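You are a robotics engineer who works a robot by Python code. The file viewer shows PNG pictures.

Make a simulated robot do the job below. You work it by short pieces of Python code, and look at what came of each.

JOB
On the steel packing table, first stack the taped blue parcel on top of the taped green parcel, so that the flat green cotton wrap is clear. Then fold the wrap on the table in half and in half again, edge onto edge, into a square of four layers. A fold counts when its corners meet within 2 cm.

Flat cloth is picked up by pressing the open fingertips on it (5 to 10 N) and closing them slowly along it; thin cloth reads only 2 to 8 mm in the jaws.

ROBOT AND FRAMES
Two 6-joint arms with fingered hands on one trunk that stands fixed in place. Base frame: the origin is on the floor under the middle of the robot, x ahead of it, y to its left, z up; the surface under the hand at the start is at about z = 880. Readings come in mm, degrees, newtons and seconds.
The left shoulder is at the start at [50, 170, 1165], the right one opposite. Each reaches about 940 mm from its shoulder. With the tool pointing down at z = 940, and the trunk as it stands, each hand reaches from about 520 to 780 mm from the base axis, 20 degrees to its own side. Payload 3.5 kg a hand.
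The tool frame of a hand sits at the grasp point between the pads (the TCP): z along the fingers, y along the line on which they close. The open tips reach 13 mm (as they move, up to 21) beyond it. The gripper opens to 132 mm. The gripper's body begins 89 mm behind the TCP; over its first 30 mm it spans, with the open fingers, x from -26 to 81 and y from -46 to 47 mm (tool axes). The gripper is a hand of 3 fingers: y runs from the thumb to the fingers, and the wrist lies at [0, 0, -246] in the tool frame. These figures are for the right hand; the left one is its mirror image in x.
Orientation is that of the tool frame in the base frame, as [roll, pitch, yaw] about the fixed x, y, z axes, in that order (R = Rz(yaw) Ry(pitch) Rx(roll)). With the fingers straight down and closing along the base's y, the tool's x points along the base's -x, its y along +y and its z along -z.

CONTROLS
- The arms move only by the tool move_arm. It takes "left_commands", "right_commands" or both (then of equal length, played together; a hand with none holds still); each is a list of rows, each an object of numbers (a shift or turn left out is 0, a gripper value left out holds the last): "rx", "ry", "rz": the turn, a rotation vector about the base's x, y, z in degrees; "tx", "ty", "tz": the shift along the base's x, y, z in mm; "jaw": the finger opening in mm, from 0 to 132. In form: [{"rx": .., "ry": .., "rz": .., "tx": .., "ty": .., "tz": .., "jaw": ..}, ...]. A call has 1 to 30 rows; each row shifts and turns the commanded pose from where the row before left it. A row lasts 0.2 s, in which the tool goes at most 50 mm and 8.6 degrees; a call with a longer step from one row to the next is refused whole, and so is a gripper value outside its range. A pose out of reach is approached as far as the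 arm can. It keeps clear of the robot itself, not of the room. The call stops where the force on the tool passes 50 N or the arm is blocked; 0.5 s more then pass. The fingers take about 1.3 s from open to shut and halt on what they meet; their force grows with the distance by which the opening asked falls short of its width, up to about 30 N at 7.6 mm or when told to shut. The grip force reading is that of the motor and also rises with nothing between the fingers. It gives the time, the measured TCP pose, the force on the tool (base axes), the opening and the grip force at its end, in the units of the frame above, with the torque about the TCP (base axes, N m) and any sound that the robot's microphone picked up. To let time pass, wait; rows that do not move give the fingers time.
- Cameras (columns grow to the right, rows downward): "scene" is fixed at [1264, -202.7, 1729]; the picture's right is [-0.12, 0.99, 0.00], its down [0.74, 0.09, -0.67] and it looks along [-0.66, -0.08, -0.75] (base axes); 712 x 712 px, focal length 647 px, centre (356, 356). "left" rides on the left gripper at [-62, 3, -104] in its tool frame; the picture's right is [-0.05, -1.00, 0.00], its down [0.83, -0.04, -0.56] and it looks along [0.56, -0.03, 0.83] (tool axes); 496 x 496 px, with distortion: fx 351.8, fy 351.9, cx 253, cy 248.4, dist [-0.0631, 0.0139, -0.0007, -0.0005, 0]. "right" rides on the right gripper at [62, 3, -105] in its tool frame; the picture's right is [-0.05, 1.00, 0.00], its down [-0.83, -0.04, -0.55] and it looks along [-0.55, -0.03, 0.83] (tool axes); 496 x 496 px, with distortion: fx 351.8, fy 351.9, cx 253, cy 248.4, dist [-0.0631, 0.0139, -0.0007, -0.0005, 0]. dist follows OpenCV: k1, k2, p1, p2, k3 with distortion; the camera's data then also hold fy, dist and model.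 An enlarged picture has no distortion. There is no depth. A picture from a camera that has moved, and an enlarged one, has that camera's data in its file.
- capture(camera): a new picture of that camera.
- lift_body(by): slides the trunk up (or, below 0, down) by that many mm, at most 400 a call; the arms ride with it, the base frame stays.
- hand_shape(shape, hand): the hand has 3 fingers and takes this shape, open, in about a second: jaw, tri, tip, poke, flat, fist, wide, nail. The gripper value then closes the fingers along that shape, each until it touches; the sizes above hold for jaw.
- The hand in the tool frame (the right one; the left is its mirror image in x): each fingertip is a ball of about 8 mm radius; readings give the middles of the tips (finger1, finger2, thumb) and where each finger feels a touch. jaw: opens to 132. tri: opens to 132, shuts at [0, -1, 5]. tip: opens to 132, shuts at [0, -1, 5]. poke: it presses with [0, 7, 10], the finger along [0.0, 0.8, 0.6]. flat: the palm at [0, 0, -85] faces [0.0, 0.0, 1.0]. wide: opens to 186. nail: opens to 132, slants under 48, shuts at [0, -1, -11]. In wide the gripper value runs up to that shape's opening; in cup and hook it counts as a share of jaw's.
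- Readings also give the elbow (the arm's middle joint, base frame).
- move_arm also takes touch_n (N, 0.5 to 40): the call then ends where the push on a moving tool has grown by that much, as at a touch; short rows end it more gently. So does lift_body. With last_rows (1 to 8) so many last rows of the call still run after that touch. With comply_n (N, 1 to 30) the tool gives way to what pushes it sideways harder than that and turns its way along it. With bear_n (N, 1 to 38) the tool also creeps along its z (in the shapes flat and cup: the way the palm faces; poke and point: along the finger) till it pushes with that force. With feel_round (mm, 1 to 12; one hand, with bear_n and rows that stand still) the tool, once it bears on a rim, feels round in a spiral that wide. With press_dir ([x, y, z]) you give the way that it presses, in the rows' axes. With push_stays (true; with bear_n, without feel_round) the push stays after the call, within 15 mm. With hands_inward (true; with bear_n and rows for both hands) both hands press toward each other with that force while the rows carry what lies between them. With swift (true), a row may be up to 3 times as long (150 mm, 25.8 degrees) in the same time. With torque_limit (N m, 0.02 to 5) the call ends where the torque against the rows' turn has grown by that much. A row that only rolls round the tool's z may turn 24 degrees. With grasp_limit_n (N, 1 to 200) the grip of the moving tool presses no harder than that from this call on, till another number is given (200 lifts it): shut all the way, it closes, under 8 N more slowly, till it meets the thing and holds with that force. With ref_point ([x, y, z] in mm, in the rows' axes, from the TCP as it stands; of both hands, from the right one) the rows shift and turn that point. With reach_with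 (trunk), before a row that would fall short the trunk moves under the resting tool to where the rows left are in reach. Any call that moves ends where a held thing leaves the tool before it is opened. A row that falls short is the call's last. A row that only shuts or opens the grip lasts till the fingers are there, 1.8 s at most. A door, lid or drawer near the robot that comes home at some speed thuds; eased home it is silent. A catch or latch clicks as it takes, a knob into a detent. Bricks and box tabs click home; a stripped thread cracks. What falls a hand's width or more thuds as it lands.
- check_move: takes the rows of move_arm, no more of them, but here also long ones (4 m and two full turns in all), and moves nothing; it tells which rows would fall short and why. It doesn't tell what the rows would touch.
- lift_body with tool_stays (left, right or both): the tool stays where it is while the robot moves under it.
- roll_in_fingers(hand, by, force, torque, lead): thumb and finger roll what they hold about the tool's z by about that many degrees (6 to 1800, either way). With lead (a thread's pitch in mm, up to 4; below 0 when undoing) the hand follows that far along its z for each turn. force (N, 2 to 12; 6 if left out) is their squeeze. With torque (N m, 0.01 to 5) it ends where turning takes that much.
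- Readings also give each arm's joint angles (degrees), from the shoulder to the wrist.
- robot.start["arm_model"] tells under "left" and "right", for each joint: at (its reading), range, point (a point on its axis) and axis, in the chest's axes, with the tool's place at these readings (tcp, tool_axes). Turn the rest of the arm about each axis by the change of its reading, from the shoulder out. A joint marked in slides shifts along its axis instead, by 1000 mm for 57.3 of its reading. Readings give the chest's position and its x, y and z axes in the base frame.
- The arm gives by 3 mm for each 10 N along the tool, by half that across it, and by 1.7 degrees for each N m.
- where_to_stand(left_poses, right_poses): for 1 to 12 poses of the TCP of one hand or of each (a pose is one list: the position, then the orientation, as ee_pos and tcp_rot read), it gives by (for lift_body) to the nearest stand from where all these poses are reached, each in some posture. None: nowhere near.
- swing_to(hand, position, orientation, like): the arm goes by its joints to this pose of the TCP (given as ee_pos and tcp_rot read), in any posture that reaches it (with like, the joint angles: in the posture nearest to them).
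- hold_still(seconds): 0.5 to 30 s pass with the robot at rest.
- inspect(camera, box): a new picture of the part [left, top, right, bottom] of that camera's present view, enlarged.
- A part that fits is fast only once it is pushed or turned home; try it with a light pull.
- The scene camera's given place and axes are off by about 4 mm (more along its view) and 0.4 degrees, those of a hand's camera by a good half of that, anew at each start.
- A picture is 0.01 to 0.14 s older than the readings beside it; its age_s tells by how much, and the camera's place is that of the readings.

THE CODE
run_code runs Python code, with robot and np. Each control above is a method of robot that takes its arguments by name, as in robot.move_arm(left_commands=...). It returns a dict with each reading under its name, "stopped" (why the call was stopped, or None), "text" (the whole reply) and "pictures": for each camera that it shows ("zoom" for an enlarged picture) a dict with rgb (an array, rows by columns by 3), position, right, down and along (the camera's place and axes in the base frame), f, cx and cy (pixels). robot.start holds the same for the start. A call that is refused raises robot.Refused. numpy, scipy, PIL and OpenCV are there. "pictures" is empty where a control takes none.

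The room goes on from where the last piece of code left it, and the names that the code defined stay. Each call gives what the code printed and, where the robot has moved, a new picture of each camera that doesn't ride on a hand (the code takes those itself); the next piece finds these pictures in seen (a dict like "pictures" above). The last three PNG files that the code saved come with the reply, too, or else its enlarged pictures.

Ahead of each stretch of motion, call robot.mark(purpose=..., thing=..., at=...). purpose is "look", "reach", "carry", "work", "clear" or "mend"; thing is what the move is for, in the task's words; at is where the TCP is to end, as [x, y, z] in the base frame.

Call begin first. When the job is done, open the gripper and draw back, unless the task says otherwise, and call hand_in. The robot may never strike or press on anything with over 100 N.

Request:
begin()

```text
The code runs in /workdir/runs/start0.
t: 0.0
left_ee_pos: [550.4, -50.0, 1142.0]
left_tcp_rot: [179.9, 0.2, 180.0]
left_wrist_force: [0.1, 0.1, 0.0]
left_moment: [-0.01, 0.01, 0.0]
left_opening: 131.9
left_finger_force: 0.0
left_shape: jaw
left_fingertips: [[-11.9, 73.3, 5.5], [11.8, 73.9, 5.5], [0.2, -74.6, 4.2]]
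left_joint angles: [-23.7, 112.3, 0.0, 9.7, -0.1, -112.2, 113.6]
left_elbow: [464.0, -12.4, 1352.2]
right_ee_pos: [399.0, -503.8, 1063.9]
right_tcp_rot: [180.0, 0.1, 179.9]
right_wrist_force: [0.6, -1.1, 0.4]
right_moment: [-0.01, -0.01, 0.03]
right_opening: 132.0
right_finger_force: 0.2
right_shape: jaw
right_fingertips: [[12.0, 74.7, 5.1], [-12.2, 73.9, 5.2], [0.3, -76.3, 4.0]]
right_joint angles: [43.8, 106.9, 0.0, 4.8, 0.0, -106.9, -133.8]
right_elbow: [330.0, -435.4, 1284.6]
trunk travel left (down, up): [-650.0, 60.0]
chest position: [1.2, -0.4, 1164.0]
chest axes: [[1.0, 0.0002, -0.0007], [-0.0002, 1.0, 0.0007], [0.0007, -0.0007, 1.0]]
at 0 s; pictures: scene
```

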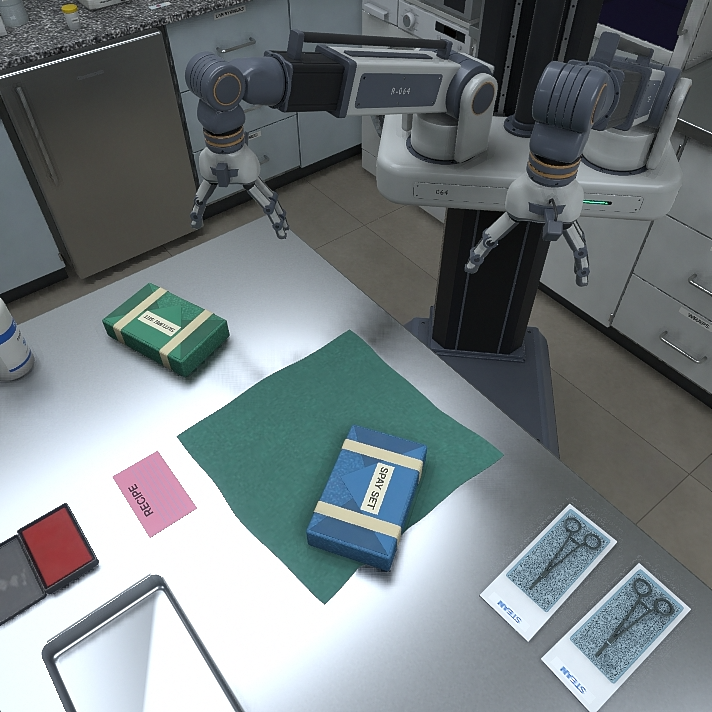

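```python
import numpy as np, cv2
from PIL import Image
print(robot.start.keys())
sc=robot.start['pictures']['scene']
print({k:v for k,v in sc.items() if k!='rgb'})
print(robot.start['arm_model'])
def save(p,name): Image.fromarray(p['rgb']).save(name)
L=robot.capture(camera='left'); R=robot.capture(camera='right')
print(L['text']); 
pl=L['pictures']['left']; pr=R['pictures']['right']
print({k:v for k,v in pl.items() if k!='rgb'})
print({k:v for k,v in pr.items() if k!='rgb'})
save(pl,'l0.png'); save(pr,'r0.png')
```

```text
dict_keys(['stopped', 'text', 't', 'left_ee_pos', 'left_tcp_rot', 'left_wrist_force', 'left_moment', 'left_opening', 'left_finger_force', 'left_shape', 'left_fingertips', 'left_joint angles', 'left_elbow', 'right_ee_pos', 'right_tcp_rot', 'right_wrist_force', 'right_moment', 'right_opening', 'right_finger_force', 'right_shape', 'right_fingertips', 'right_joint angles', 'right_elbow', 'trunk travel left (down, up)', 'chest position', 'chest axes', 'pictures', 'arm_model'])
{'position': array([1264. , -202.7, 1729. ]), 'right': array([-0.1153,  0.9933,  0.    ]), 'down': array([ 0.7404,  0.0859, -0.6667]), 'along': array([-0.6622, -0.0768, -0.7454]), 'f': 647.2, 'cx': 356.0, 'cy': 356.0, 'age_s': 0.118}
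{'left': {'at': [-23.65, 112.29, 0.0, 9.7, -0.12, -112.24, 113.64], 'range': [[-107.0, 107.0], [38.0, 138.0], [0.0, 0.0], [0.0, 16.0], [-164.0, 164.0], [-115.0, 115.0], [-172.0, 172.0]], 'point': [[49.2, 170.7, -129.3], [49.1, 170.8, 0.7], [303.3, 59.5, 114.7], [463.6, -10.7, 186.7], [463.6, -10.7, 186.7], [548.3, -47.8, 224.7], [548.5, -47.7, 159.7]], 'axis': [[-0.0007, 0.0007, 1.0], [-0.4012, -0.916, 0.0003], [0.0, 0.0, 0.0], [0.8472, -0.371, 0.3802], [-0.8472, 0.371, -0.3802], [-0.4005, -0.9163, -0.0016], [-0.0024, -0.0007, 1.0]], 'slides': [False, False, False, True, False, False, False], 'tcp': [548.9, -47.6, -21.6], 'tool_axes': [[-1.0, -0.0005, -0.0024], [-0.0005, 1.0, 0.0007], [0.0024, 0.0007, -1.0]]}, 'right': {'at': [43.79, 106.92, 0.0, 4.82, 0.0, -106.92, -133.8], 'range': [[-107.0, 107.0], [38.0, 138.0], [0.0, 0.0], [0.0, 16.0], [-164.0, 164.0], [-115.0, 115.0], [-172.0, 172.0]], 'point': [[49.2, -169.3, -129.1], [49.1, -169.2, 0.9], [256.3, -367.7, 88.5], [328.2, -436.7, 118.9], [328.2, -436.7, 118.9], [397.2, -502.9, 148.1], [397.3, -502.9, 83.1]], 'axis': [[0.0007, -0.0007, -1.0], [-0.692, -0.7219, 0.0], [0.0, 0.0, 0.0], [0.6905, -0.6618, 0.2919], [0.6905, -0.6618, 0.2919], [-0.692, -0.7219, 0.0], [0.0007, -0.0007, -1.0]], 'slides': [False, False, False, True, False, False, False], 'tcp': [397.4, -503.0, -98.3], 'tool_axes': [[-1.0, -0.0002, -0.0007], [-0.0002, 1.0, -0.0007], [0.0007, -0.0007, -1.0]]}}
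taken
{'position': array([ 613.9,  -47.2, 1247.4]), 'right': array([ 0.0529, -0.9986, -0.0032]), 'down': array([-0.8312, -0.0458,  0.5542]), 'along': array([-0.5536, -0.0267, -0.8324]), 'f': 351.8, 'cx': 253.0, 'cy': 248.4, 'fy': 351.9, 'dist': array([-0.0631,  0.0139, -0.0007, -0.0005,  0.    ]), 'model': 'radial', 'age_s': 0.032}
{'position': array([ 336.9, -501.3, 1169.2]), 'right': array([5.050e-02, 9.988e-01, 1.000e-04]), 'down': array([ 0.831 , -0.0421,  0.5548]), 'along': array([ 0.5541, -0.0279, -0.832 ]), 'f': 351.8, 'cx': 253.0, 'cy': 248.4, 'fy': 351.9, 'dist': array([-0.0631,  0.0139, -0.0007, -0.0005,  0.    ]), 'model': 'radial', 'age_s': 0.04}
at 0 s; pictures: l0.png, r0.png
```

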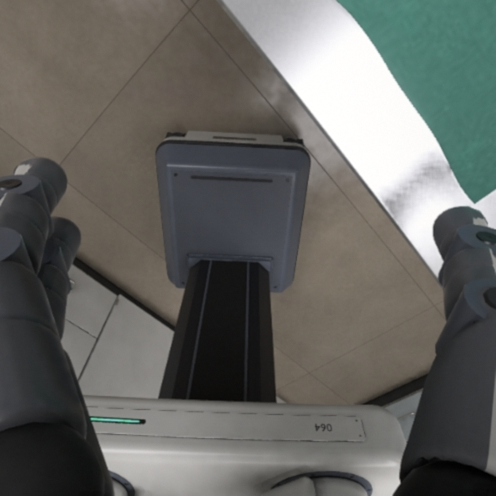

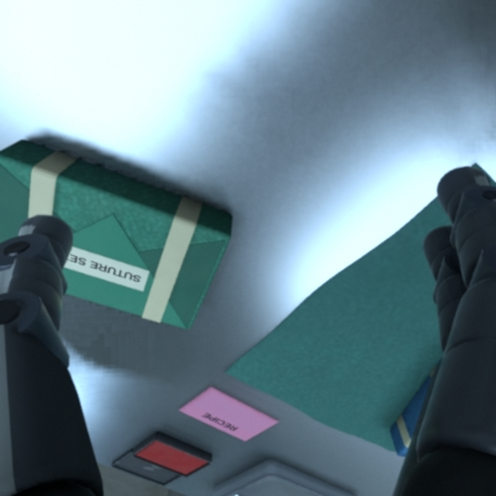

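```python
def zoom(cam,box,name):
    r=robot.inspect(camera=cam,box=box); p=r['pictures']['zoom']; save(p,name); return p
z1=zoom('scene',[280,400,460,580],'z1.png')
z2=zoom('scene',[90,250,250,410],'z2.png')
z3=zoom('scene',[160,290,520,650],'z3.png')
for z in (z1,z2,z3): print(z['rgb'].shape,{k:v for k,v in z.items() if k!='rgb'})
```

```text
(712, 712, 3) {'position': array([1264. , -202.7, 1729. ]), 'right': array([-0.1153,  0.9933,  0.    ]), 'down': array([ 0.7404,  0.0859, -0.6667]), 'along': array([-0.6622, -0.0768, -0.7454]), 'f': 2559.9, 'cx': 300.6, 'cy': -174.0, 'age_s': 0.118}
(712, 712, 3) {'position': array([1264. , -202.7, 1729. ]), 'right': array([-0.1153,  0.9933,  0.    ]), 'down': array([ 0.7404,  0.0859, -0.6667]), 'along': array([-0.6622, -0.0768, -0.7454]), 'f': 2879.9, 'cx': 1183.7, 'cy': 471.7, 'age_s': 0.118}
(712, 712, 3) {'position': array([1264. , -202.7, 1729. ]), 'right': array([-0.1153,  0.9933,  0.    ]), 'down': array([ 0.7404,  0.0859, -0.6667]), 'along': array([-0.6622, -0.0768, -0.7454]), 'f': 1280.0, 'cx': 387.6, 'cy': 130.5, 'age_s': 0.118}
at 0 s; pictures: z1.png, z2.png, z3.png
```

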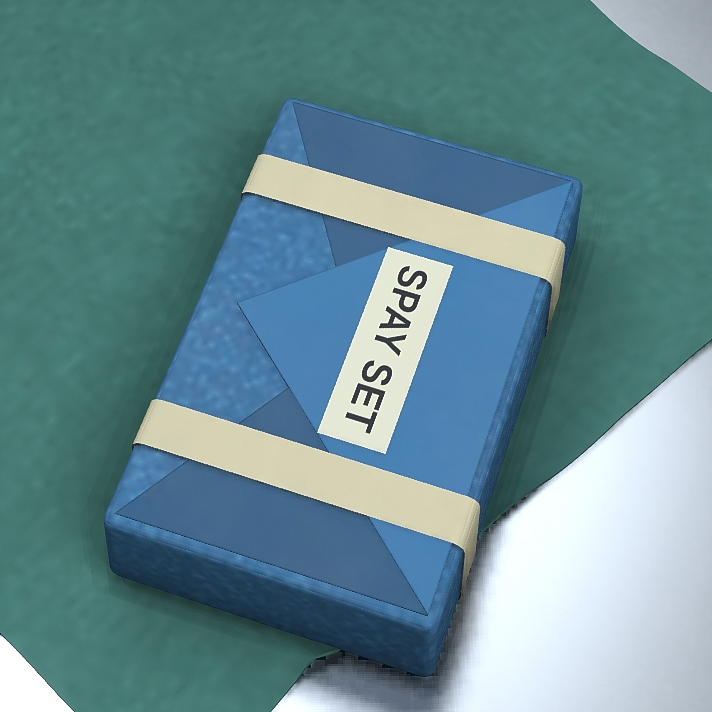

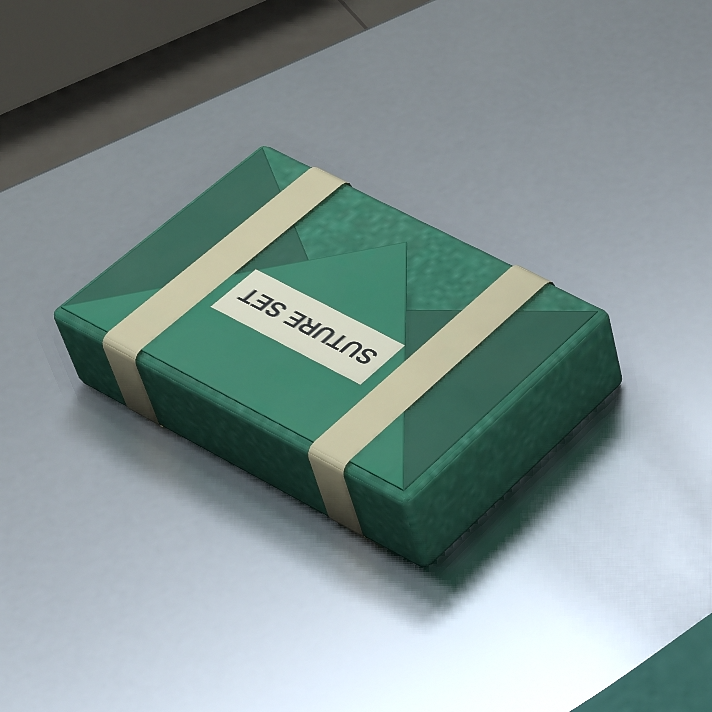

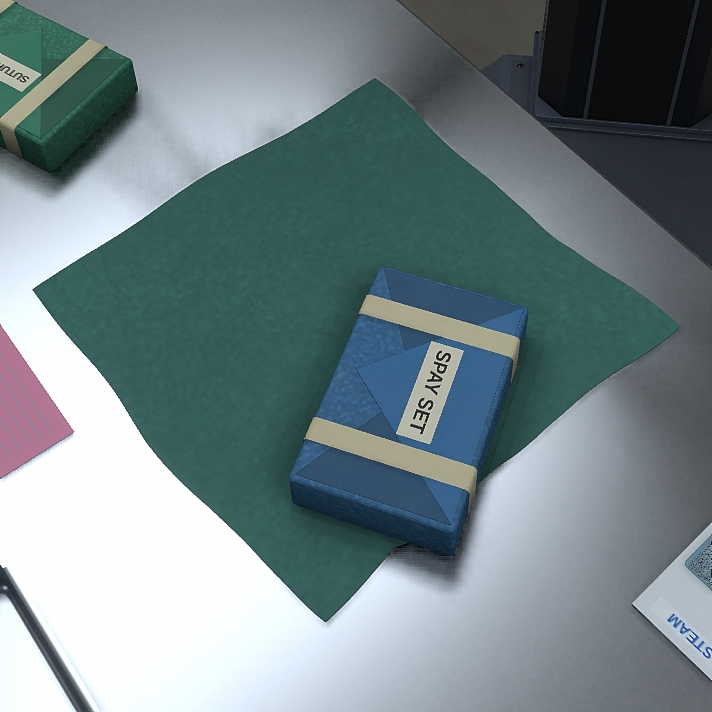

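```python
def ray(p,u,v):
    if 'dist' in p and p.get('dist') is not None:
        K=np.array([[p['f'],0,p['cx']],[0,p.get('fy',p['f']),p['cy']],[0,0,1]])
        x,y=cv2.undistortPoints(np.array([[[u,v]]],float),K,np.array(p['dist']))[0,0]
    else:
        x=(u-p['cx'])/p['f']; y=(v-p['cy'])/p['f']
    d=x*np.array(p['right'])+y*np.array(p['down'])+np.array(p['along'])
    return np.array(p['position'],float),d/np.linalg.norm(d)
def onz(p,u,v,z):
    o,d=ray(p,u,v); return o+d*(z-o[2])/d[2]
def tri(*obs):
    A=np.zeros((3,3));b=np.zeros(3);rs=[]
    for p,u,v in obs:
        o,d=ray(p,u,v);M=np.eye(3)-np.outer(d,d);A+=M;b+=M@o;rs.append((o,M))
    X=np.linalg.solve(A,b); return X,[round(float(np.linalg.norm(M@(X-o))),1) for o,M in rs]
def proj(p,X):
    d=np.array(X,float)-np.array(p['position']); x=d@p['right']/(d@p['along']); y=d@p['down']/(d@p['along'])
    if 'dist' in p:
        k1,k2,p1,p2,k3=p['dist']; r2=x*x+y*y; s=1+k1*r2+k2*r2*r2
        x,y=x*s+2*p1*x*y+p2*(r2+2*x*x), y*s+p1*(r2+2*y*y)+2*p2*x*y
    return np.array([p['cx']+p['f']*x,p['cy']+p.get('fy',p['f'])*y])
np.set_printoptions(precision=1,suppress=True)
C={'near':(375,78),'right':(33,290),'far':(327,622),'left':(680,327)}
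for k,(u,v) in C.items(): print(k,onz(z3,u,v,880))
print('tri cloth right corner',tri((z3,33,290),(pr,225,372)))
print('tri near',tri((z3,375,78),(pr,475,163)), tri((z3,375,78),(pl,474,203)))
print('green top corners',tri((z2,405,497),(pr,191,328)),tri((z2,605,311),(pr,230,237)))
print('green bottom',tri((z2,622,383),(pr,233,213)))
for uv in [(264,146),(605,311),(405,497),(54,310)]: print('g',onz(z2,*uv,915))
for uv in [(622,383),(428,568),(80,385)]: print('gb',onz(z2,*uv,880))
for uv in [(289,98),(581,178),(433,624),(105,518)]: print('b',onz(z1,*uv,915))
for uv in [(110,573),(430,677)]: print('bb',onz(z1,*uv,881))
z4=zoom('right',[0,110,270,380],'z4.png')
```

```text
near [ 446.5 -309.2  880. ]
right [ 712.7 -552.4  880. ]
far [ 948.2 -279.7  880. ]
left [688.3 -39.2 880. ]
tri cloth right corner (array([ 714.8, -553.8,  883.8]), [2.7, 2.7])
tri near (array([ 449. , -311.1,  880.6]), [2.5, 2.5]) (array([ 452.8, -308.9,  888.2]), [1.3, 1.3])
green top corners (array([ 593. , -574.6,  922.3]), [1.7, 1.7]) (array([ 488.6, -525.7,  921.9]), [2.4, 2.4])
green bottom (array([ 488.3, -525.1,  880.3]), [2.4, 2.4])
g [ 402.5 -693.2  915. ]
g [ 482.  -525.9  915. ]
g [ 587.3 -576.1  915. ]
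g [ 506.8 -744.5  915. ]
gb [ 488.  -522.7  880. ]
gb [ 592.5 -572.7  880. ]
gb [ 514.5 -741.2  880. ]
b [ 682.6 -274.7  915. ]
b [ 706.8 -160.1  915. ]
b [ 890.5 -201.5  915. ]
b [ 865.4 -316.6  915. ]
bb [ 869.2 -316.1  881. ]
bb [ 894. -201.  881.]
at 0 s; pictures: z4.png
```

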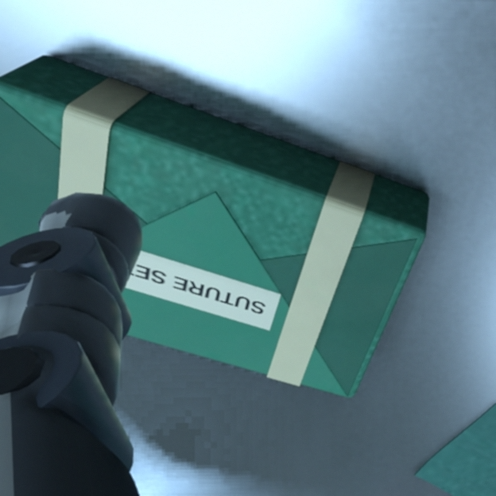

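```python
import time
z5=zoom('scene',[450,170,610,330],'z5.png')
z6=zoom('scene',[170,120,310,260],'z6.png')
z7=zoom('scene',[165,380,285,500],'z7.png')
for uv in [(398,0),(712,265)]: print('edge',onz(z3,*uv,880))
print('corner',onz(sc,272,220,880), onz(sc,0,330,880))
for uv in [(157,451),(196,508),(151,537),(113,477)]: print('card',onz(sc,*uv,880))
for uv in [(571,503),(616,541),(529,641),(480,595)]: print('pouch',onz(sc,*uv,880))
print('tray',onz(sc,157,576,900))
B=np.array([onz(z1,*uv,923) for uv in [(289,98),(581,178),(433,624),(105,518)]]);print(B,B.mean(0),[np.linalg.norm(B[i]-B[i-1]) for i in range(4)])
G=np.array([onz(z2,*uv,922) for uv in [(264,146),(605,311),(405,497),(54,310)]]);print(G,G.mean(0),[np.linalg.norm(G[i]-G[i-1]) for i in range(4)])
```

```text
edge [ 338.3 -299.8  880. ]
edge [625.1 -11.2 880. ]
corner [ 138.  -516.6  880. ] [ 521.4 -943.   880. ]
card [ 742.4 -574.8  880. ]
card [ 831.2 -487.1  880. ]
card [ 882.6 -537.4  880. ]
card [ 795.1 -625.9  880. ]
pouch [760.1  55.4 880. ]
pouch [813.3 111.9 880. ]
pouch [964.1 -17.6 880. ]
pouch [912.2 -78.4 880. ]
tray [ 944.1 -503.8  900. ]
[[ 688.3 -274.   923. ]
 [ 712.3 -160.5  923. ]
 [ 894.2 -201.6  923. ]
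 [ 869.3 -315.4  923. ]] [ 791.  -237.9  923. ] [np.float64(185.71628076071266), np.float64(115.95458697403183), np.float64(186.5143208899003), np.float64(116.5686281088063)]
[[ 409.9 -689.   922. ]
 [ 488.7 -523.1  922. ]
 [ 593.1 -572.9  922. ]
 [ 513.3 -739.9  922. ]] [ 501.3 -631.2  922. ] [np.float64(115.29642290663101), np.float64(183.64694714278136), np.float64(115.66205240761015), np.float64(185.08150180611707)]
at 0 s; pictures: z5.png, z6.png, z7.png
```

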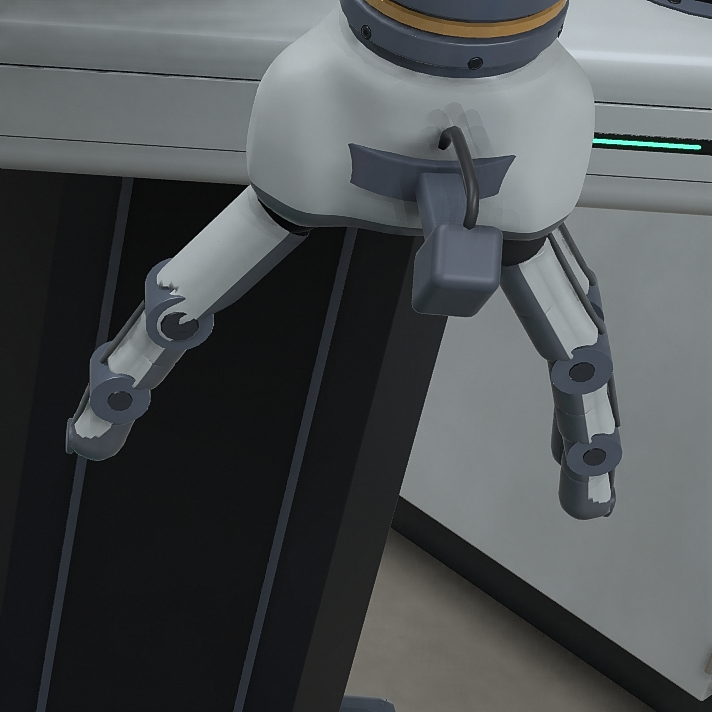

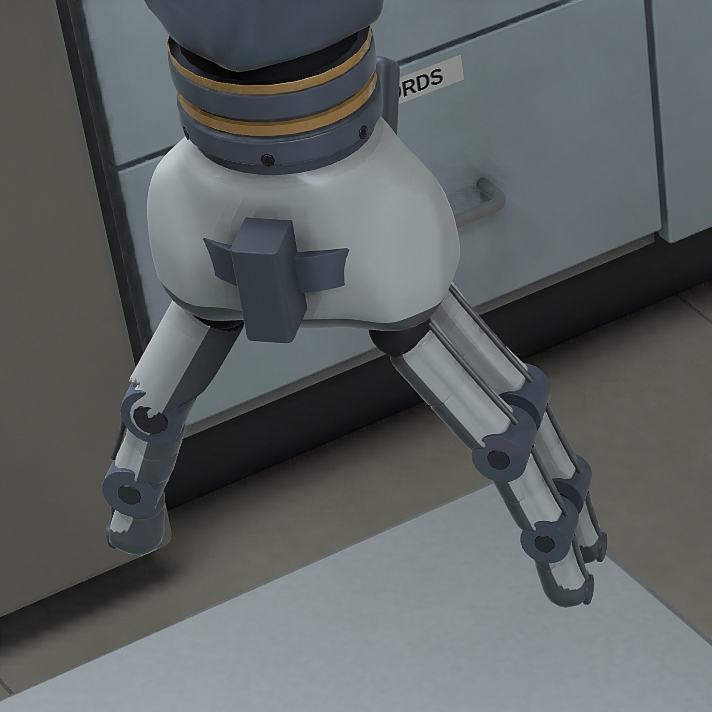

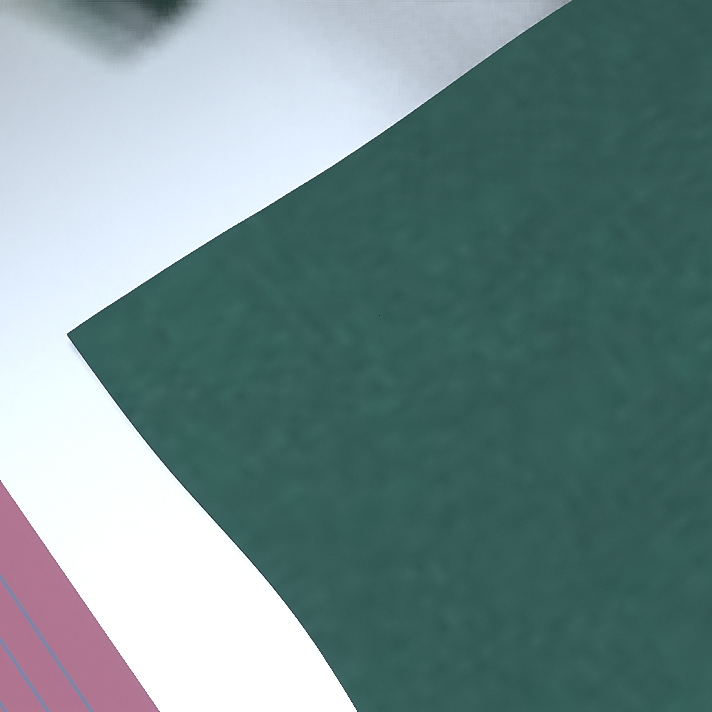

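```python
from scipy.spatial.transform import Rotation as Ro, Slerp
from scipy.interpolate import PchipInterpolator, CubicSpline
state=robot.start
def Rm(rpy): return Ro.from_euler('xyz',rpy,degrees=True)
def pose(h,s=None):
    s=s or state; return np.array(s[h+'_ee_pos'],float),Rm(s[h+'_tcp_rot'])
def ori(yaw,tilt=0,tdir=0):
    # fingers down with tool x at azimuth yaw, then fingers leaned by tilt toward azimuth tdir
    a=np.radians(tdir); ax=np.array([np.sin(a),-np.cos(a),0])
    return Ro.from_rotvec(ax*np.radians(tilt))*Rm([180,0,yaw])
def rows_from(P,Rs,J=None):
    out=[]
    for i in range(1,len(P)):
        d=P[i]-P[i-1]; r=np.degrees((Rs[i]*Rs[i-1].inv()).as_rotvec())
        row=dict(tx=float(d[0]),ty=float(d[1]),tz=float(d[2]),rx=float(r[0]),ry=float(r[1]),rz=float(r[2]))
        if J is not None and J[i] is not None: row['jaw']=float(J[i])
        out.append(row)
    return out
def ease(n,a=0.25):
    t=(np.arange(n)+.5)/n; v=np.minimum(1,np.minimum(t,1-t)/a+0.15); return np.r_[0,np.cumsum(v)/v.sum()]
def path(pts,R0,R1,n,j0=None,j1=None,rspan=(0,1),a=0.25):
    pts=np.array(pts,float); s=np.r_[0,np.cumsum(np.linalg.norm(np.diff(pts,axis=0),axis=1)+1e-6)]; s/=s[-1]
    f=PchipInterpolator(s,pts); t=np.clip(ease(n,a),0,1); P=f(t)
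    tr=np.clip((t-rspan[0])/(rspan[1]-rspan[0]),0,1)
    Rs=Slerp([0,1],Ro.concatenate([R0,R1]))(tr)
    J=None if j1 is None else j0+(j1-j0)*tr
    return rows_from(P,[Rs[i] for i in range(n+1)],J)
def peak(rows): return round(max(np.linalg.norm([r.get(k,0) for k in('tx','ty','tz')]) for r in rows),1), round(max(np.linalg.norm([r.get(k,0) for k in('rx','ry','rz')]) for r in rows),1)
def show(s,hands=('left','right')):
    print('t',s['t'],'stopped',s['stopped'])
    for h in hands:
        print(h,s[h+'_ee_pos'],s[h+'_tcp_rot'],'F',s[h+'_wrist_force'],'M',s[h+'_moment'],'open',s[h+'_opening'],'grip',s[h+'_finger_force'],'tips',s[h+'_fingertips'],'q',s[h+'_joint angles'])
    for l in s['text'].split('\n'):
        if not any(l.startswith(k) for k in('t:','left_ee','right_ee','left_tcp','right_tcp','left_wrist','right_wrist','left_mom','right_mom','left_open','right_open','left_finger_f','right_finger_f','left_fingertips','right_fingertips','left_joint','right_joint','left_elbow','right_elbow','chest axes','trunk travel','left_shape','right_shape')): print('   ',l)
def mv(**k):
    global state
    state=robot.move_arm(**k); return state
Bc=B.mean(0); bd=(B[2]+B[3]-B[0]-B[1]); bang=np.degrees(np.arctan2(bd[1],bd[0]))
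Gc=G.mean(0); gd=(G[0]+G[3]-G[1]-G[2]); gang=np.degrees(np.arctan2(gd[1],gd[0]))
print(Bc,bang,Gc,gang)
p0,R0=pose('right'); Rg=ori(180+bang,14,bang)
pre=np.array([Bc[0]-10,Bc[1]+2,1000])
rows=path([p0,pre],R0,Rg,13); print(peak(rows))
print(robot.check_move(right_commands=rows+[dict(tx=10,ty=-2,tz=-90)])['text'])
```

```text
[ 791.  -237.9  923. ] -12.808171635515661 [ 501.3 -631.2  922. ] -115.48487325696031
(np.float64(44.1), np.float64(1.8))
every row is in reach
right fingertips at the last pose, as now bent (base frame): [[796.0, -163.0, 904.0], [819.0, -169.0, 909.0], [775.0, -311.0, 908.0]]
at 0 s; pictures: scene
```

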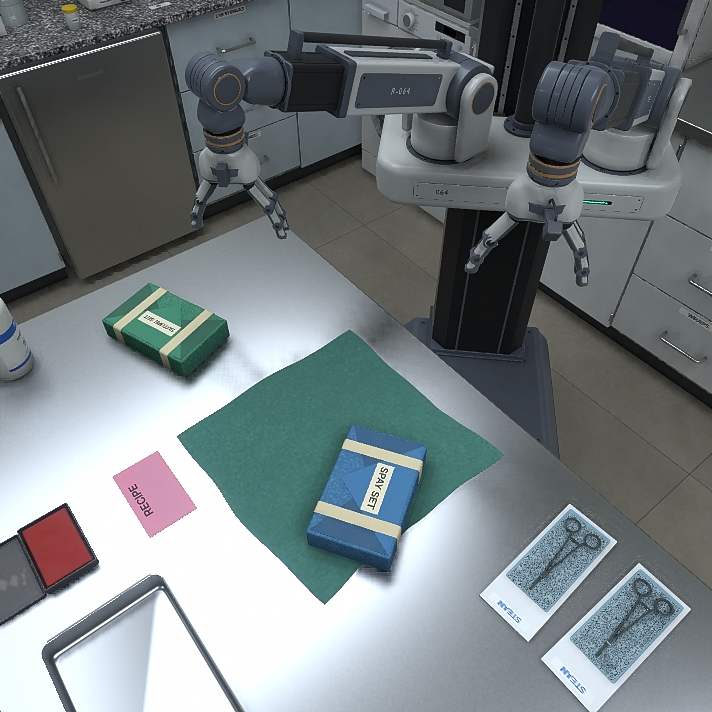

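```python
robot.mark(purpose='reach',thing='taped blue parcel',at=[791,-238,906])
state=robot.hand_shape(shape='wide',hand='right'); show(state,['right'])
p0,R0=pose('right')
rows=path([p0,[620,-350,1045],pre],R0,Rg,14,j0=state['right_opening'],j1=156); print(peak(rows))
for r in rows: r['jaw']=min(r['jaw'],186)
mv(right_commands=rows); show(state)
pr1=robot.capture(camera='right')['pictures']['right']; save(pr1,'r1.png')
for b in B: print(proj(pr1,b))
```

```text
t 0.9 stopped None
right [398.6, -503.8, 1063.4] [179.9, 0.0, 179.9] F [-0.5, -0.2, 0.0] M [-0.01, 0.01, -0.03] open 183.7 grip 0.1 tips [[12.2, 100.1, -10.9], [-11.5, 100.1, -10.8], [0.6, -101.1, -14.0]] q [43.8, 106.9, 0.0, 4.8, 0.0, -106.9, -133.8]
    chest position: [1.2, -0.4, 1163.9]
(np.float64(41.3), np.float64(1.6))
t 4.9 stopped None
left [550.5, -49.5, 1141.6] [179.9, 0.1, 180.0] F [0.5, -1.2, -0.1] M [0.0, 0.03, 0.02] open 131.9 grip 0.1 tips [[-11.9, 73.3, 5.5], [11.8, 73.9, 5.5], [0.2, -74.6, 4.2]] q [-23.7, 112.3, 0.0, 9.7, -0.1, -112.3, 113.6]
right [779.6, -235.4, 1001.5] [180.0, 13.7, 167.5] F [-0.6, 0.2, -0.7] M [-0.02, 0.03, -0.03] open 155.6 grip 0.1 tips [[11.9, 85.3, -1.7], [-11.8, 86.5, -1.8], [-0.1, -86.9, -2.1]] q [4.5, 96.6, 0.0, 14.8, -1.9, -82.9, -82.0]
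    right joints allow a turn about the tool's z of: [250.0, -90.0]
    chest position: [1.6, -0.0, 1164.0]
[ 79.6 -84.5]
[ 412.3 -111.8]
[341.3 252.5]
[179.4 259.5]
at 5 s; pictures: scene, r1.png
```

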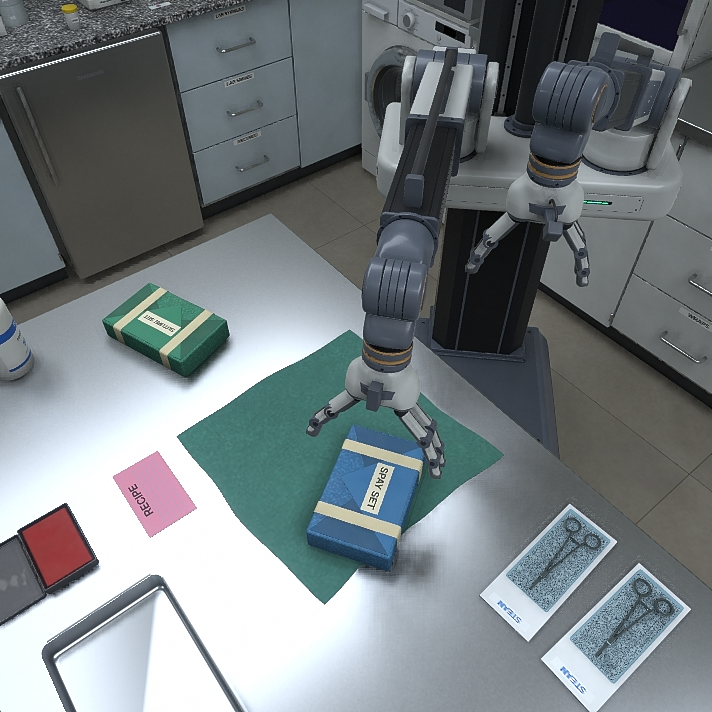

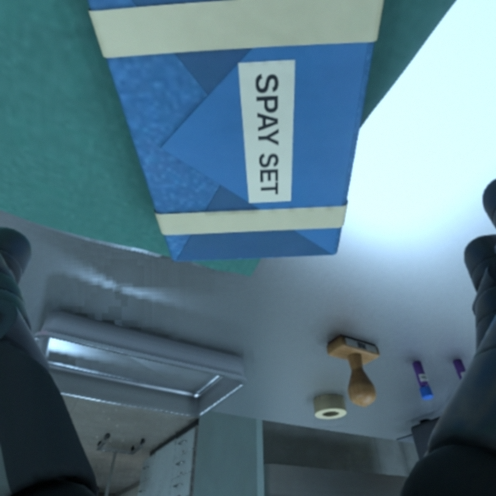

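```python
for a,b in [((388,247),(238,62)),((453,265),(295,60)),((386,453),(290,201)),((318,433),(249,203)),((238,303),(161,146))]:
    X,e=tri((z1,*a),(pr1,*b)); print(X,e,onz(z1,*a,923),onz(pr1,*b,923))
print(onz(pr1,337,254,922),onz(pr1,173,261,922),onz(pr1,88,10,922),onz(pr1,383,0,922))
print('F corner',tri((z3,327,622),(pr1,250,277)))
```

```text
[ 751.4 -232.2  924.4] [2.5, 2.5] [ 750.9 -229.8  923. ] [ 751.7 -234.9  923. ]
[ 757.  -207.8  924.7] [2.3, 2.3] [ 755.8 -205.5  923. ] [ 757.7 -210.1  923. ]
[ 835.3 -225.2  925.6] [2.5, 2.5] [ 834.1 -222.8  923. ] [ 837.5 -228.   923. ]
[ 830.1 -249.4  925.7] [2.5, 2.5] [ 829.2 -247.   923. ] [ 832.2 -252.6  923. ]
[ 780.7 -283.7  924.7] [2.4, 2.4] [ 780.7 -281.6  923. ] [ 781.3 -286.9  923. ]
[ 896.2 -204.7  922. ] [ 870.6 -321.2  922. ] [ 714.9 -288.3  922. ] [ 744.  -170.8  922. ]
F corner (array([ 949.7, -281.9,  885.4]), [2.7, 2.7])
at 5 s; pictures: none, as the robot has not moved
```

```python
p0,R0=pose('right'); g=np.array([790.5,-241.5,909])
rows=path([p0,g],R0,Rg,5,j0=156,j1=148); print(peak(rows))
mv(right_commands=rows); show(state,['right'])
mv(right_commands=[dict(jaw=134),dict(jaw=122),dict(jaw=112),dict(jaw=100),dict(jaw=100)],grasp_limit_n=22); show(state,['right'])
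z=zoom('scene',[280,390,470,580],'z1b.png')
```

```text
(np.float64(22.8), np.float64(0.1))
t 6.4 stopped None
right [792.4, -242.9, 910.2] [-179.7, 14.2, 167.1] F [-0.5, -0.4, 0.7] M [0.0, -0.01, -0.03] open 147.2 grip 0.0 tips [[13.2, 82.7, 0.6], [-12.7, 82.3, 1.2], [0.3, -83.2, -1.6]] q [4.8, 88.7, 0.0, 15.2, -2.4, -74.6, -81.5]
    right joints allow a turn about the tool's z of: [250.0, -90.0]
    chest position: [1.7, -0.0, 1164.0]
t 9.2 stopped None
right [792.2, -242.9, 910.6] [-179.6, 14.3, 167.2] F [-0.2, -0.4, 1.9] M [0.01, -0.02, 0.02] open 120.4 grip 21.7 tips [[12.9, 64.9, 8.0], [-12.6, 63.9, 7.4], [0.4, -62.2, 7.0]] q [4.8, 88.8, 0.0, 15.1, -2.4, -74.6, -81.5]
    left_mean force: [-0.21, 0.02, -0.01]
    right_mean force: [-0.05, -0.07, 0.38]
    right_touch: [[12.1, 58.0, -16.9], [-11.7, 58.5, 4.5], [0.4, -54.9, -12.6]]
    right joints allow a turn about the tool's z of: [250.0, -90.0]
    chest position: [1.5, -0.1, 1164.0]
at 9 s; pictures: scene, z1b.png
```

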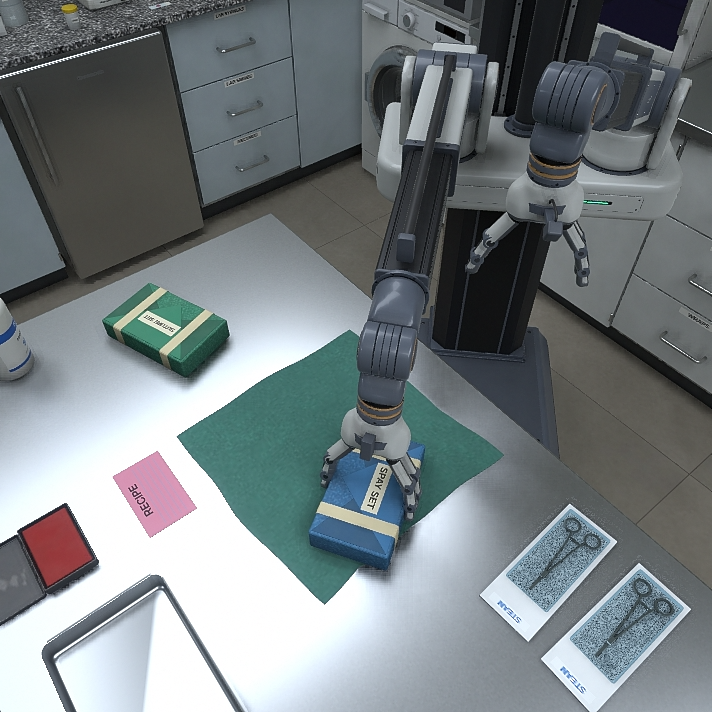

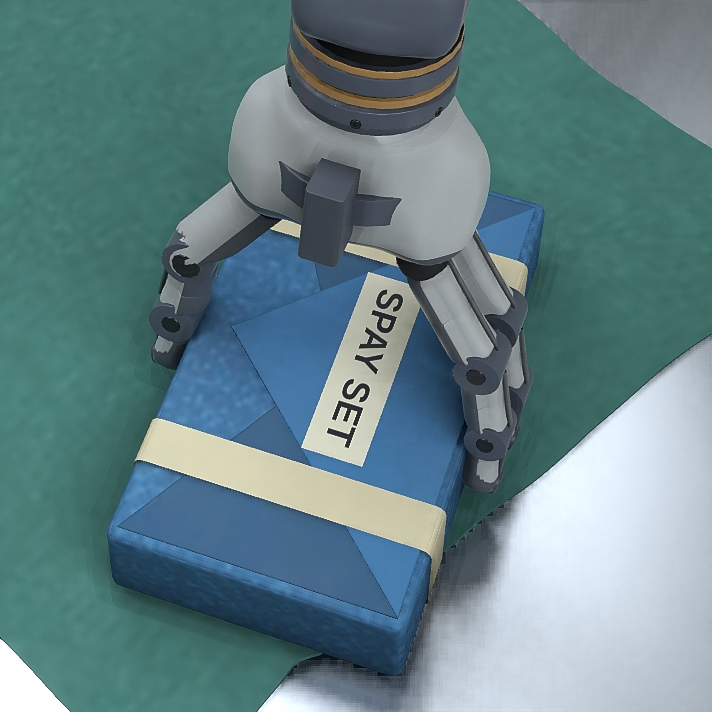

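```python
robot.mark(purpose='carry',thing='taped blue parcel onto the taped green parcel',at=[502,-634,952])
p0,R0=pose('right'); grasp_p,grasp_R=p0.copy(),R0
pr2=robot.capture(camera='right')['pictures']['right']; save(pr2,'r2.png')
Rp=Ro.from_euler('z',gang-bang,degrees=True)*R0
above=np.array([502,-634,985])
rows=path([p0,p0+[-1,-1,35],p0+[-25,-30,80],[650,-450,1005],[520,-612,998],above],R0,Rp,22,rspan=(0.08,0.95),a=0.2); print(peak(rows))
c=robot.check_move(right_commands=rows); print(c['text'])
if 'every row is in reach' in c['text']:
    mv(right_commands=rows); show(state,['right'])
    pr3=robot.capture(camera='right')['pictures']['right']; save(pr3,'r3.png')
    z2b=zoom('scene',[70,200,270,400],'z2b.png')
```

```text
(np.float64(31.3), np.float64(6.3))
every row is in reach
right fingertips at the last pose, as now bent (base frame): [[564.0, -652.0, 974.0], [553.0, -673.0, 980.0], [445.0, -608.0, 977.0]]
t 14.6 stopped None
right [501.5, -633.0, 983.3] [-179.6, 14.6, 64.3] F [-0.1, 0.3, -5.9] M [0.0, 0.01, -0.01] open 119.8 grip 22.0 tips [[12.6, 64.3, 6.8], [-12.6, 63.9, 7.4], [0.4, -62.2, 7.0]] q [40.3, 95.4, 0.0, 12.1, -14.2, -91.8, -15.4]
    right_touch: [[11.5, 58.4, -16.0], [-11.2, 59.2, 3.8], [0.8, -55.6, -12.5]]
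    right joints allow a turn about the tool's z of: [180.0, -150.0]
    chest position: [1.7, -0.9, 1163.9]
at 15 s; pictures: scene, r2.png, r3.png, z2b.png
```

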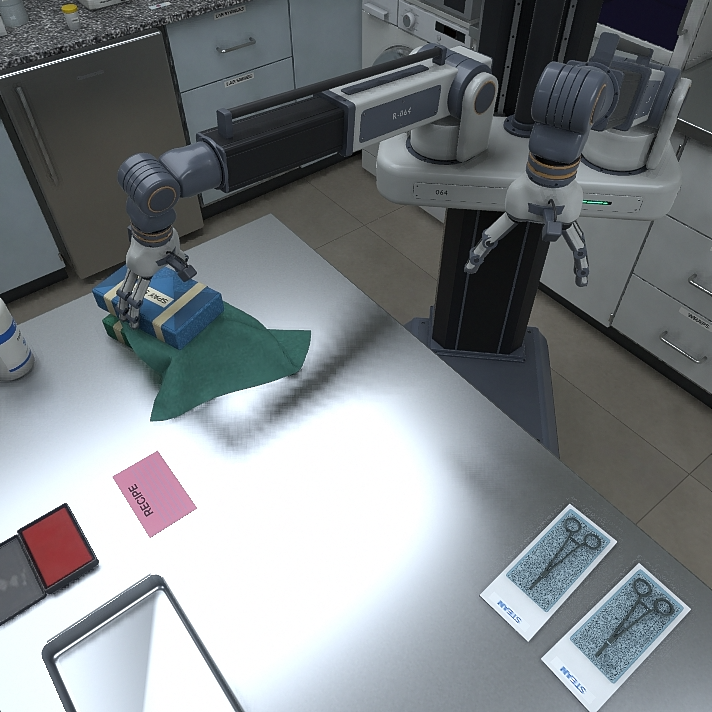

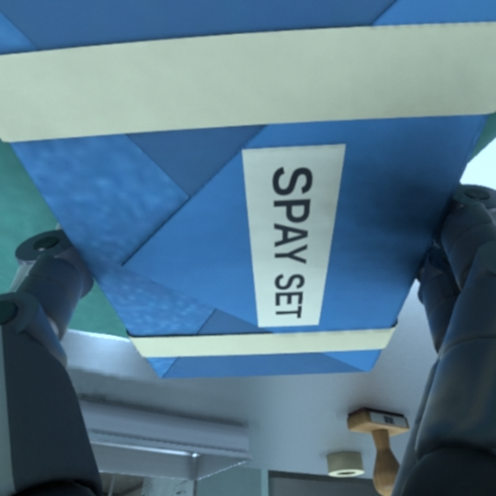

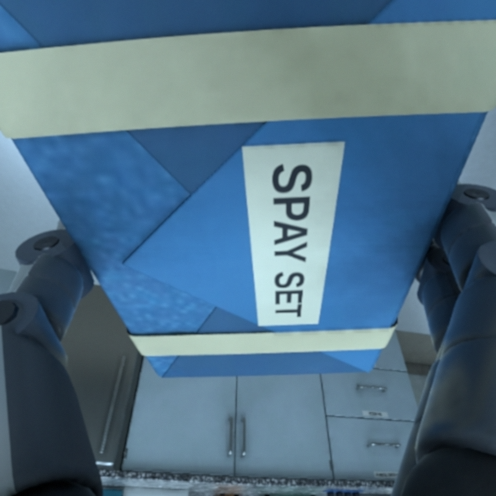

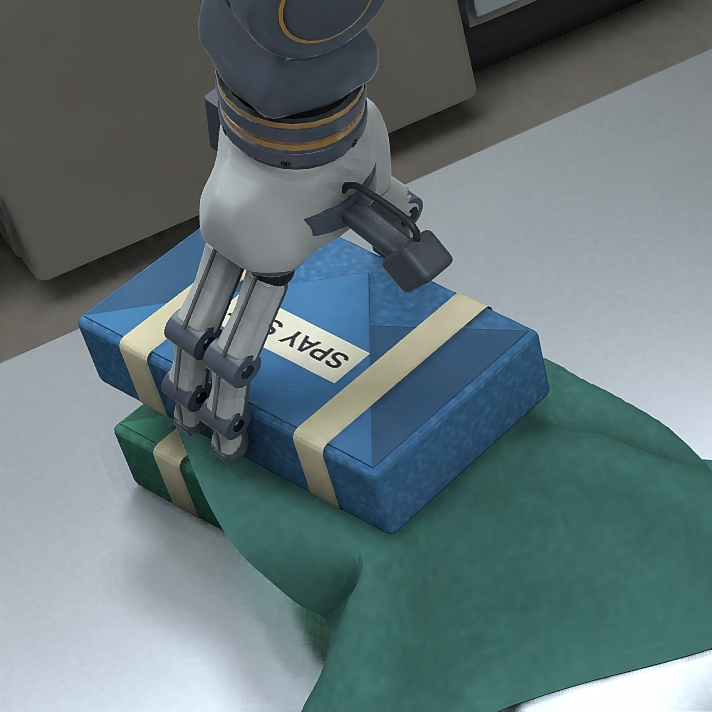

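```python
za=zoom('scene',[90,230,330,470],'za.png')
zb=zoom('scene',[90,280,190,380],'zb.png')
zc=zoom('scene',[210,290,330,410],'zc.png')
for uv in [(151,420),(310,331),(302,372),(268,330),(222,302),(163,373),(135,352)]: print(uv,onz(sc,*uv,882))
print(state['text'])
```

```text
(151, 420) [ 687.2 -602.5  882. ]
(310, 331) [ 460.6 -380.1  882. ]
(302, 372) [ 558.9 -377.9  882. ]
(268, 330) [ 466.9 -456.5  882. ]
(222, 302) [ 404.3 -558.3  882. ]
(163, 373) [ 588.6 -614.3  882. ]
(135, 352) [ 547.1 -678.6  882. ]
t: 14.6
left_ee_pos: [550.6, -50.4, 1141.5]
left_tcp_rot: [179.8, 0.1, 180.0]
left_wrist_force: [0.2, -0.5, 0.2]
left_moment: [0.0, -0.01, 0.03]
left_opening: 131.9
left_finger_force: 0.0
left_shape: jaw
left_fingertips: [[-11.9, 73.3, 5.5], [11.8, 73.9, 5.5], [0.2, -74.6, 4.2]]
left_joint angles: [-23.7, 112.3, 0.0, 9.7, -0.1, -112.3, 113.6]
left_elbow: [465.8, -12.9, 1351.0]
right_ee_pos: [501.5, -633.0, 983.3]
right_tcp_rot: [-179.6, 14.6, 64.3]
right_wrist_force: [-0.1, 0.3, -5.9]
right_moment: [0.0, 0.01, -0.01]
right_opening: 119.8
right_finger_force: 22.0
right_shape: wide
right_fingertips: [[12.6, 64.3, 6.8], [-12.6, 63.9, 7.4], [0.4, -62.2, 7.0]]
right_touch: [[11.5, 58.4, -16.0], [-11.2, 59.2, 3.8], [0.8, -55.6, -12.5]]
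right_joint angles: [40.3, 95.4, 0.0, 12.1, -14.2, -91.8, -15.4]
right_elbow: [452.8, -512.4, 1216.9]
right joints allow a turn about the tool's z of: [180.0, -150.0]
trunk travel left (down, up): [-650.0, 60.0]
chest position: [1.7, -0.9, 1163.9]
chest axes: [[1.0, 0.0, -0.0012], [0.0, 1.0, 0.0011], [0.0012, -0.0011, 1.0]]
at 15 s; pictures: za.png, zb.png, zc.png
```

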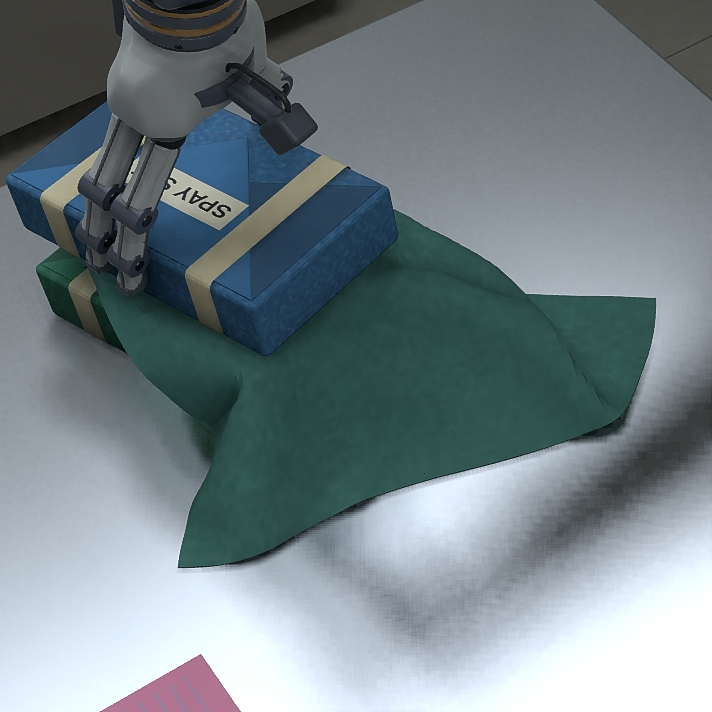

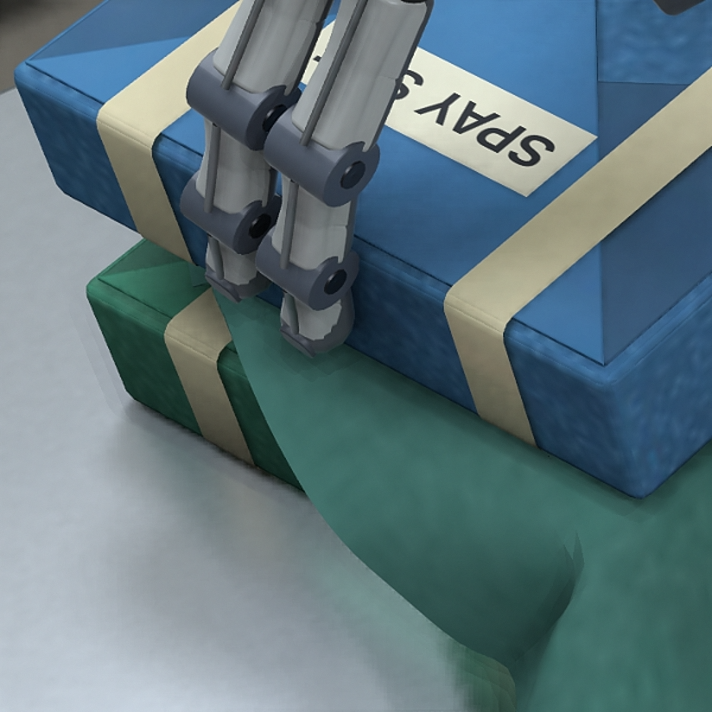

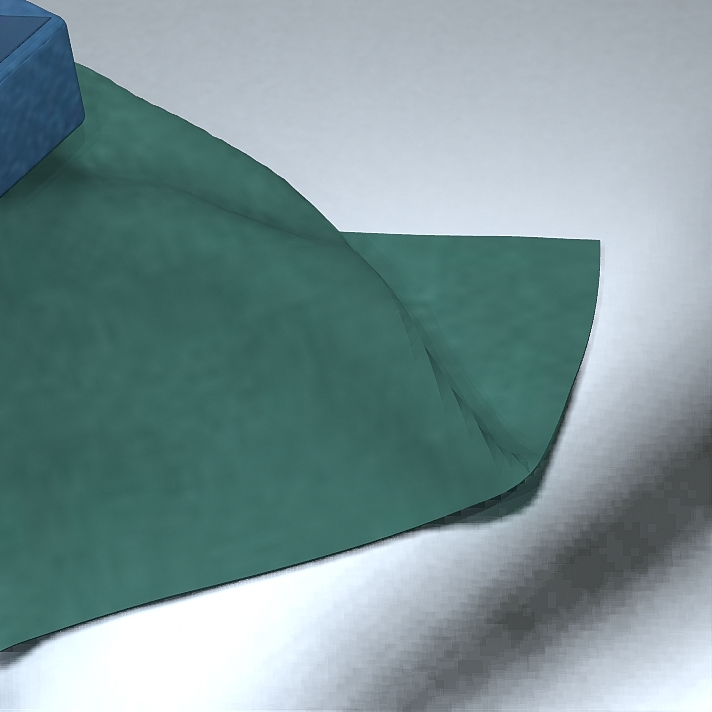

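```python
zd=zoom('scene',[105,295,165,355],'zd.png')
im=zd['rgb'].astype(float); im=(np.clip(im/160,0,1)**0.8*255).astype(np.uint8)
p,Rr=pose('right')
im=np.ascontiguousarray(im)
for t in state['right_fingertips']:
    X=p+Rr.apply(t); uv=proj(zd,X); print(X,uv)
    cv2.circle(im,tuple(int(v) for v in uv),3,(255,0,0),-1)
Image.fromarray(im).save('zd.png')
ze=zoom('scene',[170,270,250,350],'ze.png')
zf=zoom('right',[0,100,200,300],'zf.png')
```

```text
[ 563.9 -651.5  973.1] [337.2 340.7]
[ 552.9 -673.5  978.9] [200.9 242.4]
[ 444.9 -607.1  976.8] [ 897.7 -222.6]
at 15 s; pictures: zd.png, ze.png, zf.png
```

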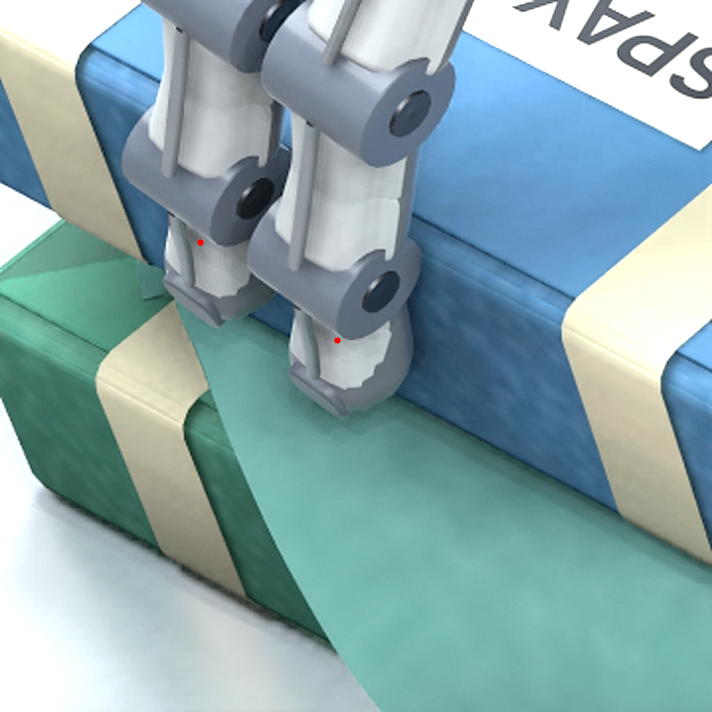

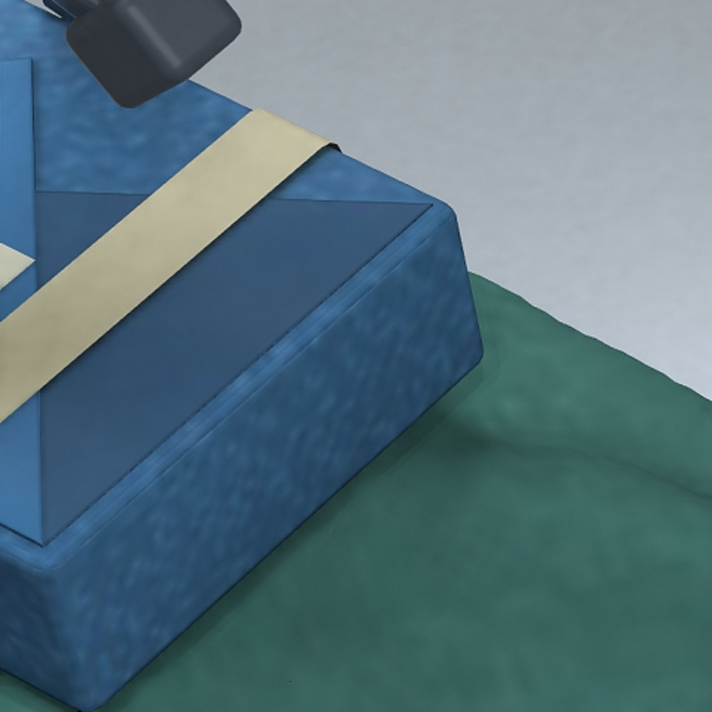

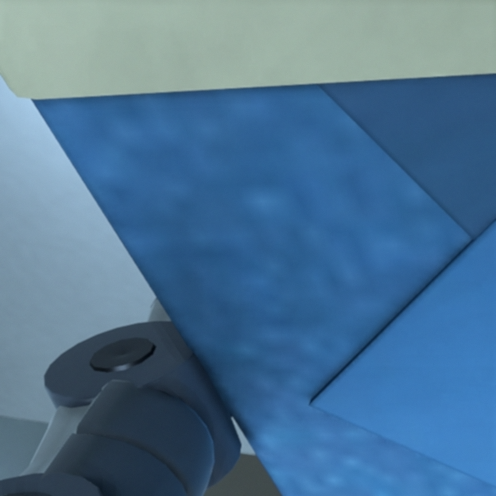

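```python
for uv in [(530,475),(430,527),(300,565),(150,602),(0,650)]: print(onz(zc,*uv,884))
eu=np.array([0.669,0.743,0]); ev=np.array([0.743,-0.669,0])
def UV(X): return np.array([np.dot(X,eu),np.dot(X,ev),X[2]])
def XY(u,v,z): return u*eu+v*ev+np.array([0,0,z])
Rl=ori(130,21,-50)
pl0,Rl0=pose('left')
preL=np.array([535,-418,950.])
rows=path([pl0,[545,-290,1040],preL],Rl0,Rl,14,j0=132,j1=46); print(peak(rows))
print(robot.check_move(left_commands=rows+[dict(tx=8,ty=-12,tz=-60)])['text'])
```

```text
[ 556.7 -382.8  884. ]
[ 579.4 -407.8  884. ]
[ 597.4 -441.8  884. ]
[ 615.5 -480.8  884. ]
[ 637.  -518.3  884. ]
(np.float64(36.7), np.float64(4.7))
every row is in reach
left fingertips at the last pose, as now bent (base frame): [[607.0, -390.0, 890.0], [593.0, -373.0, 882.0], [486.0, -477.0, 887.0]]
at 15 s; pictures: scene
```

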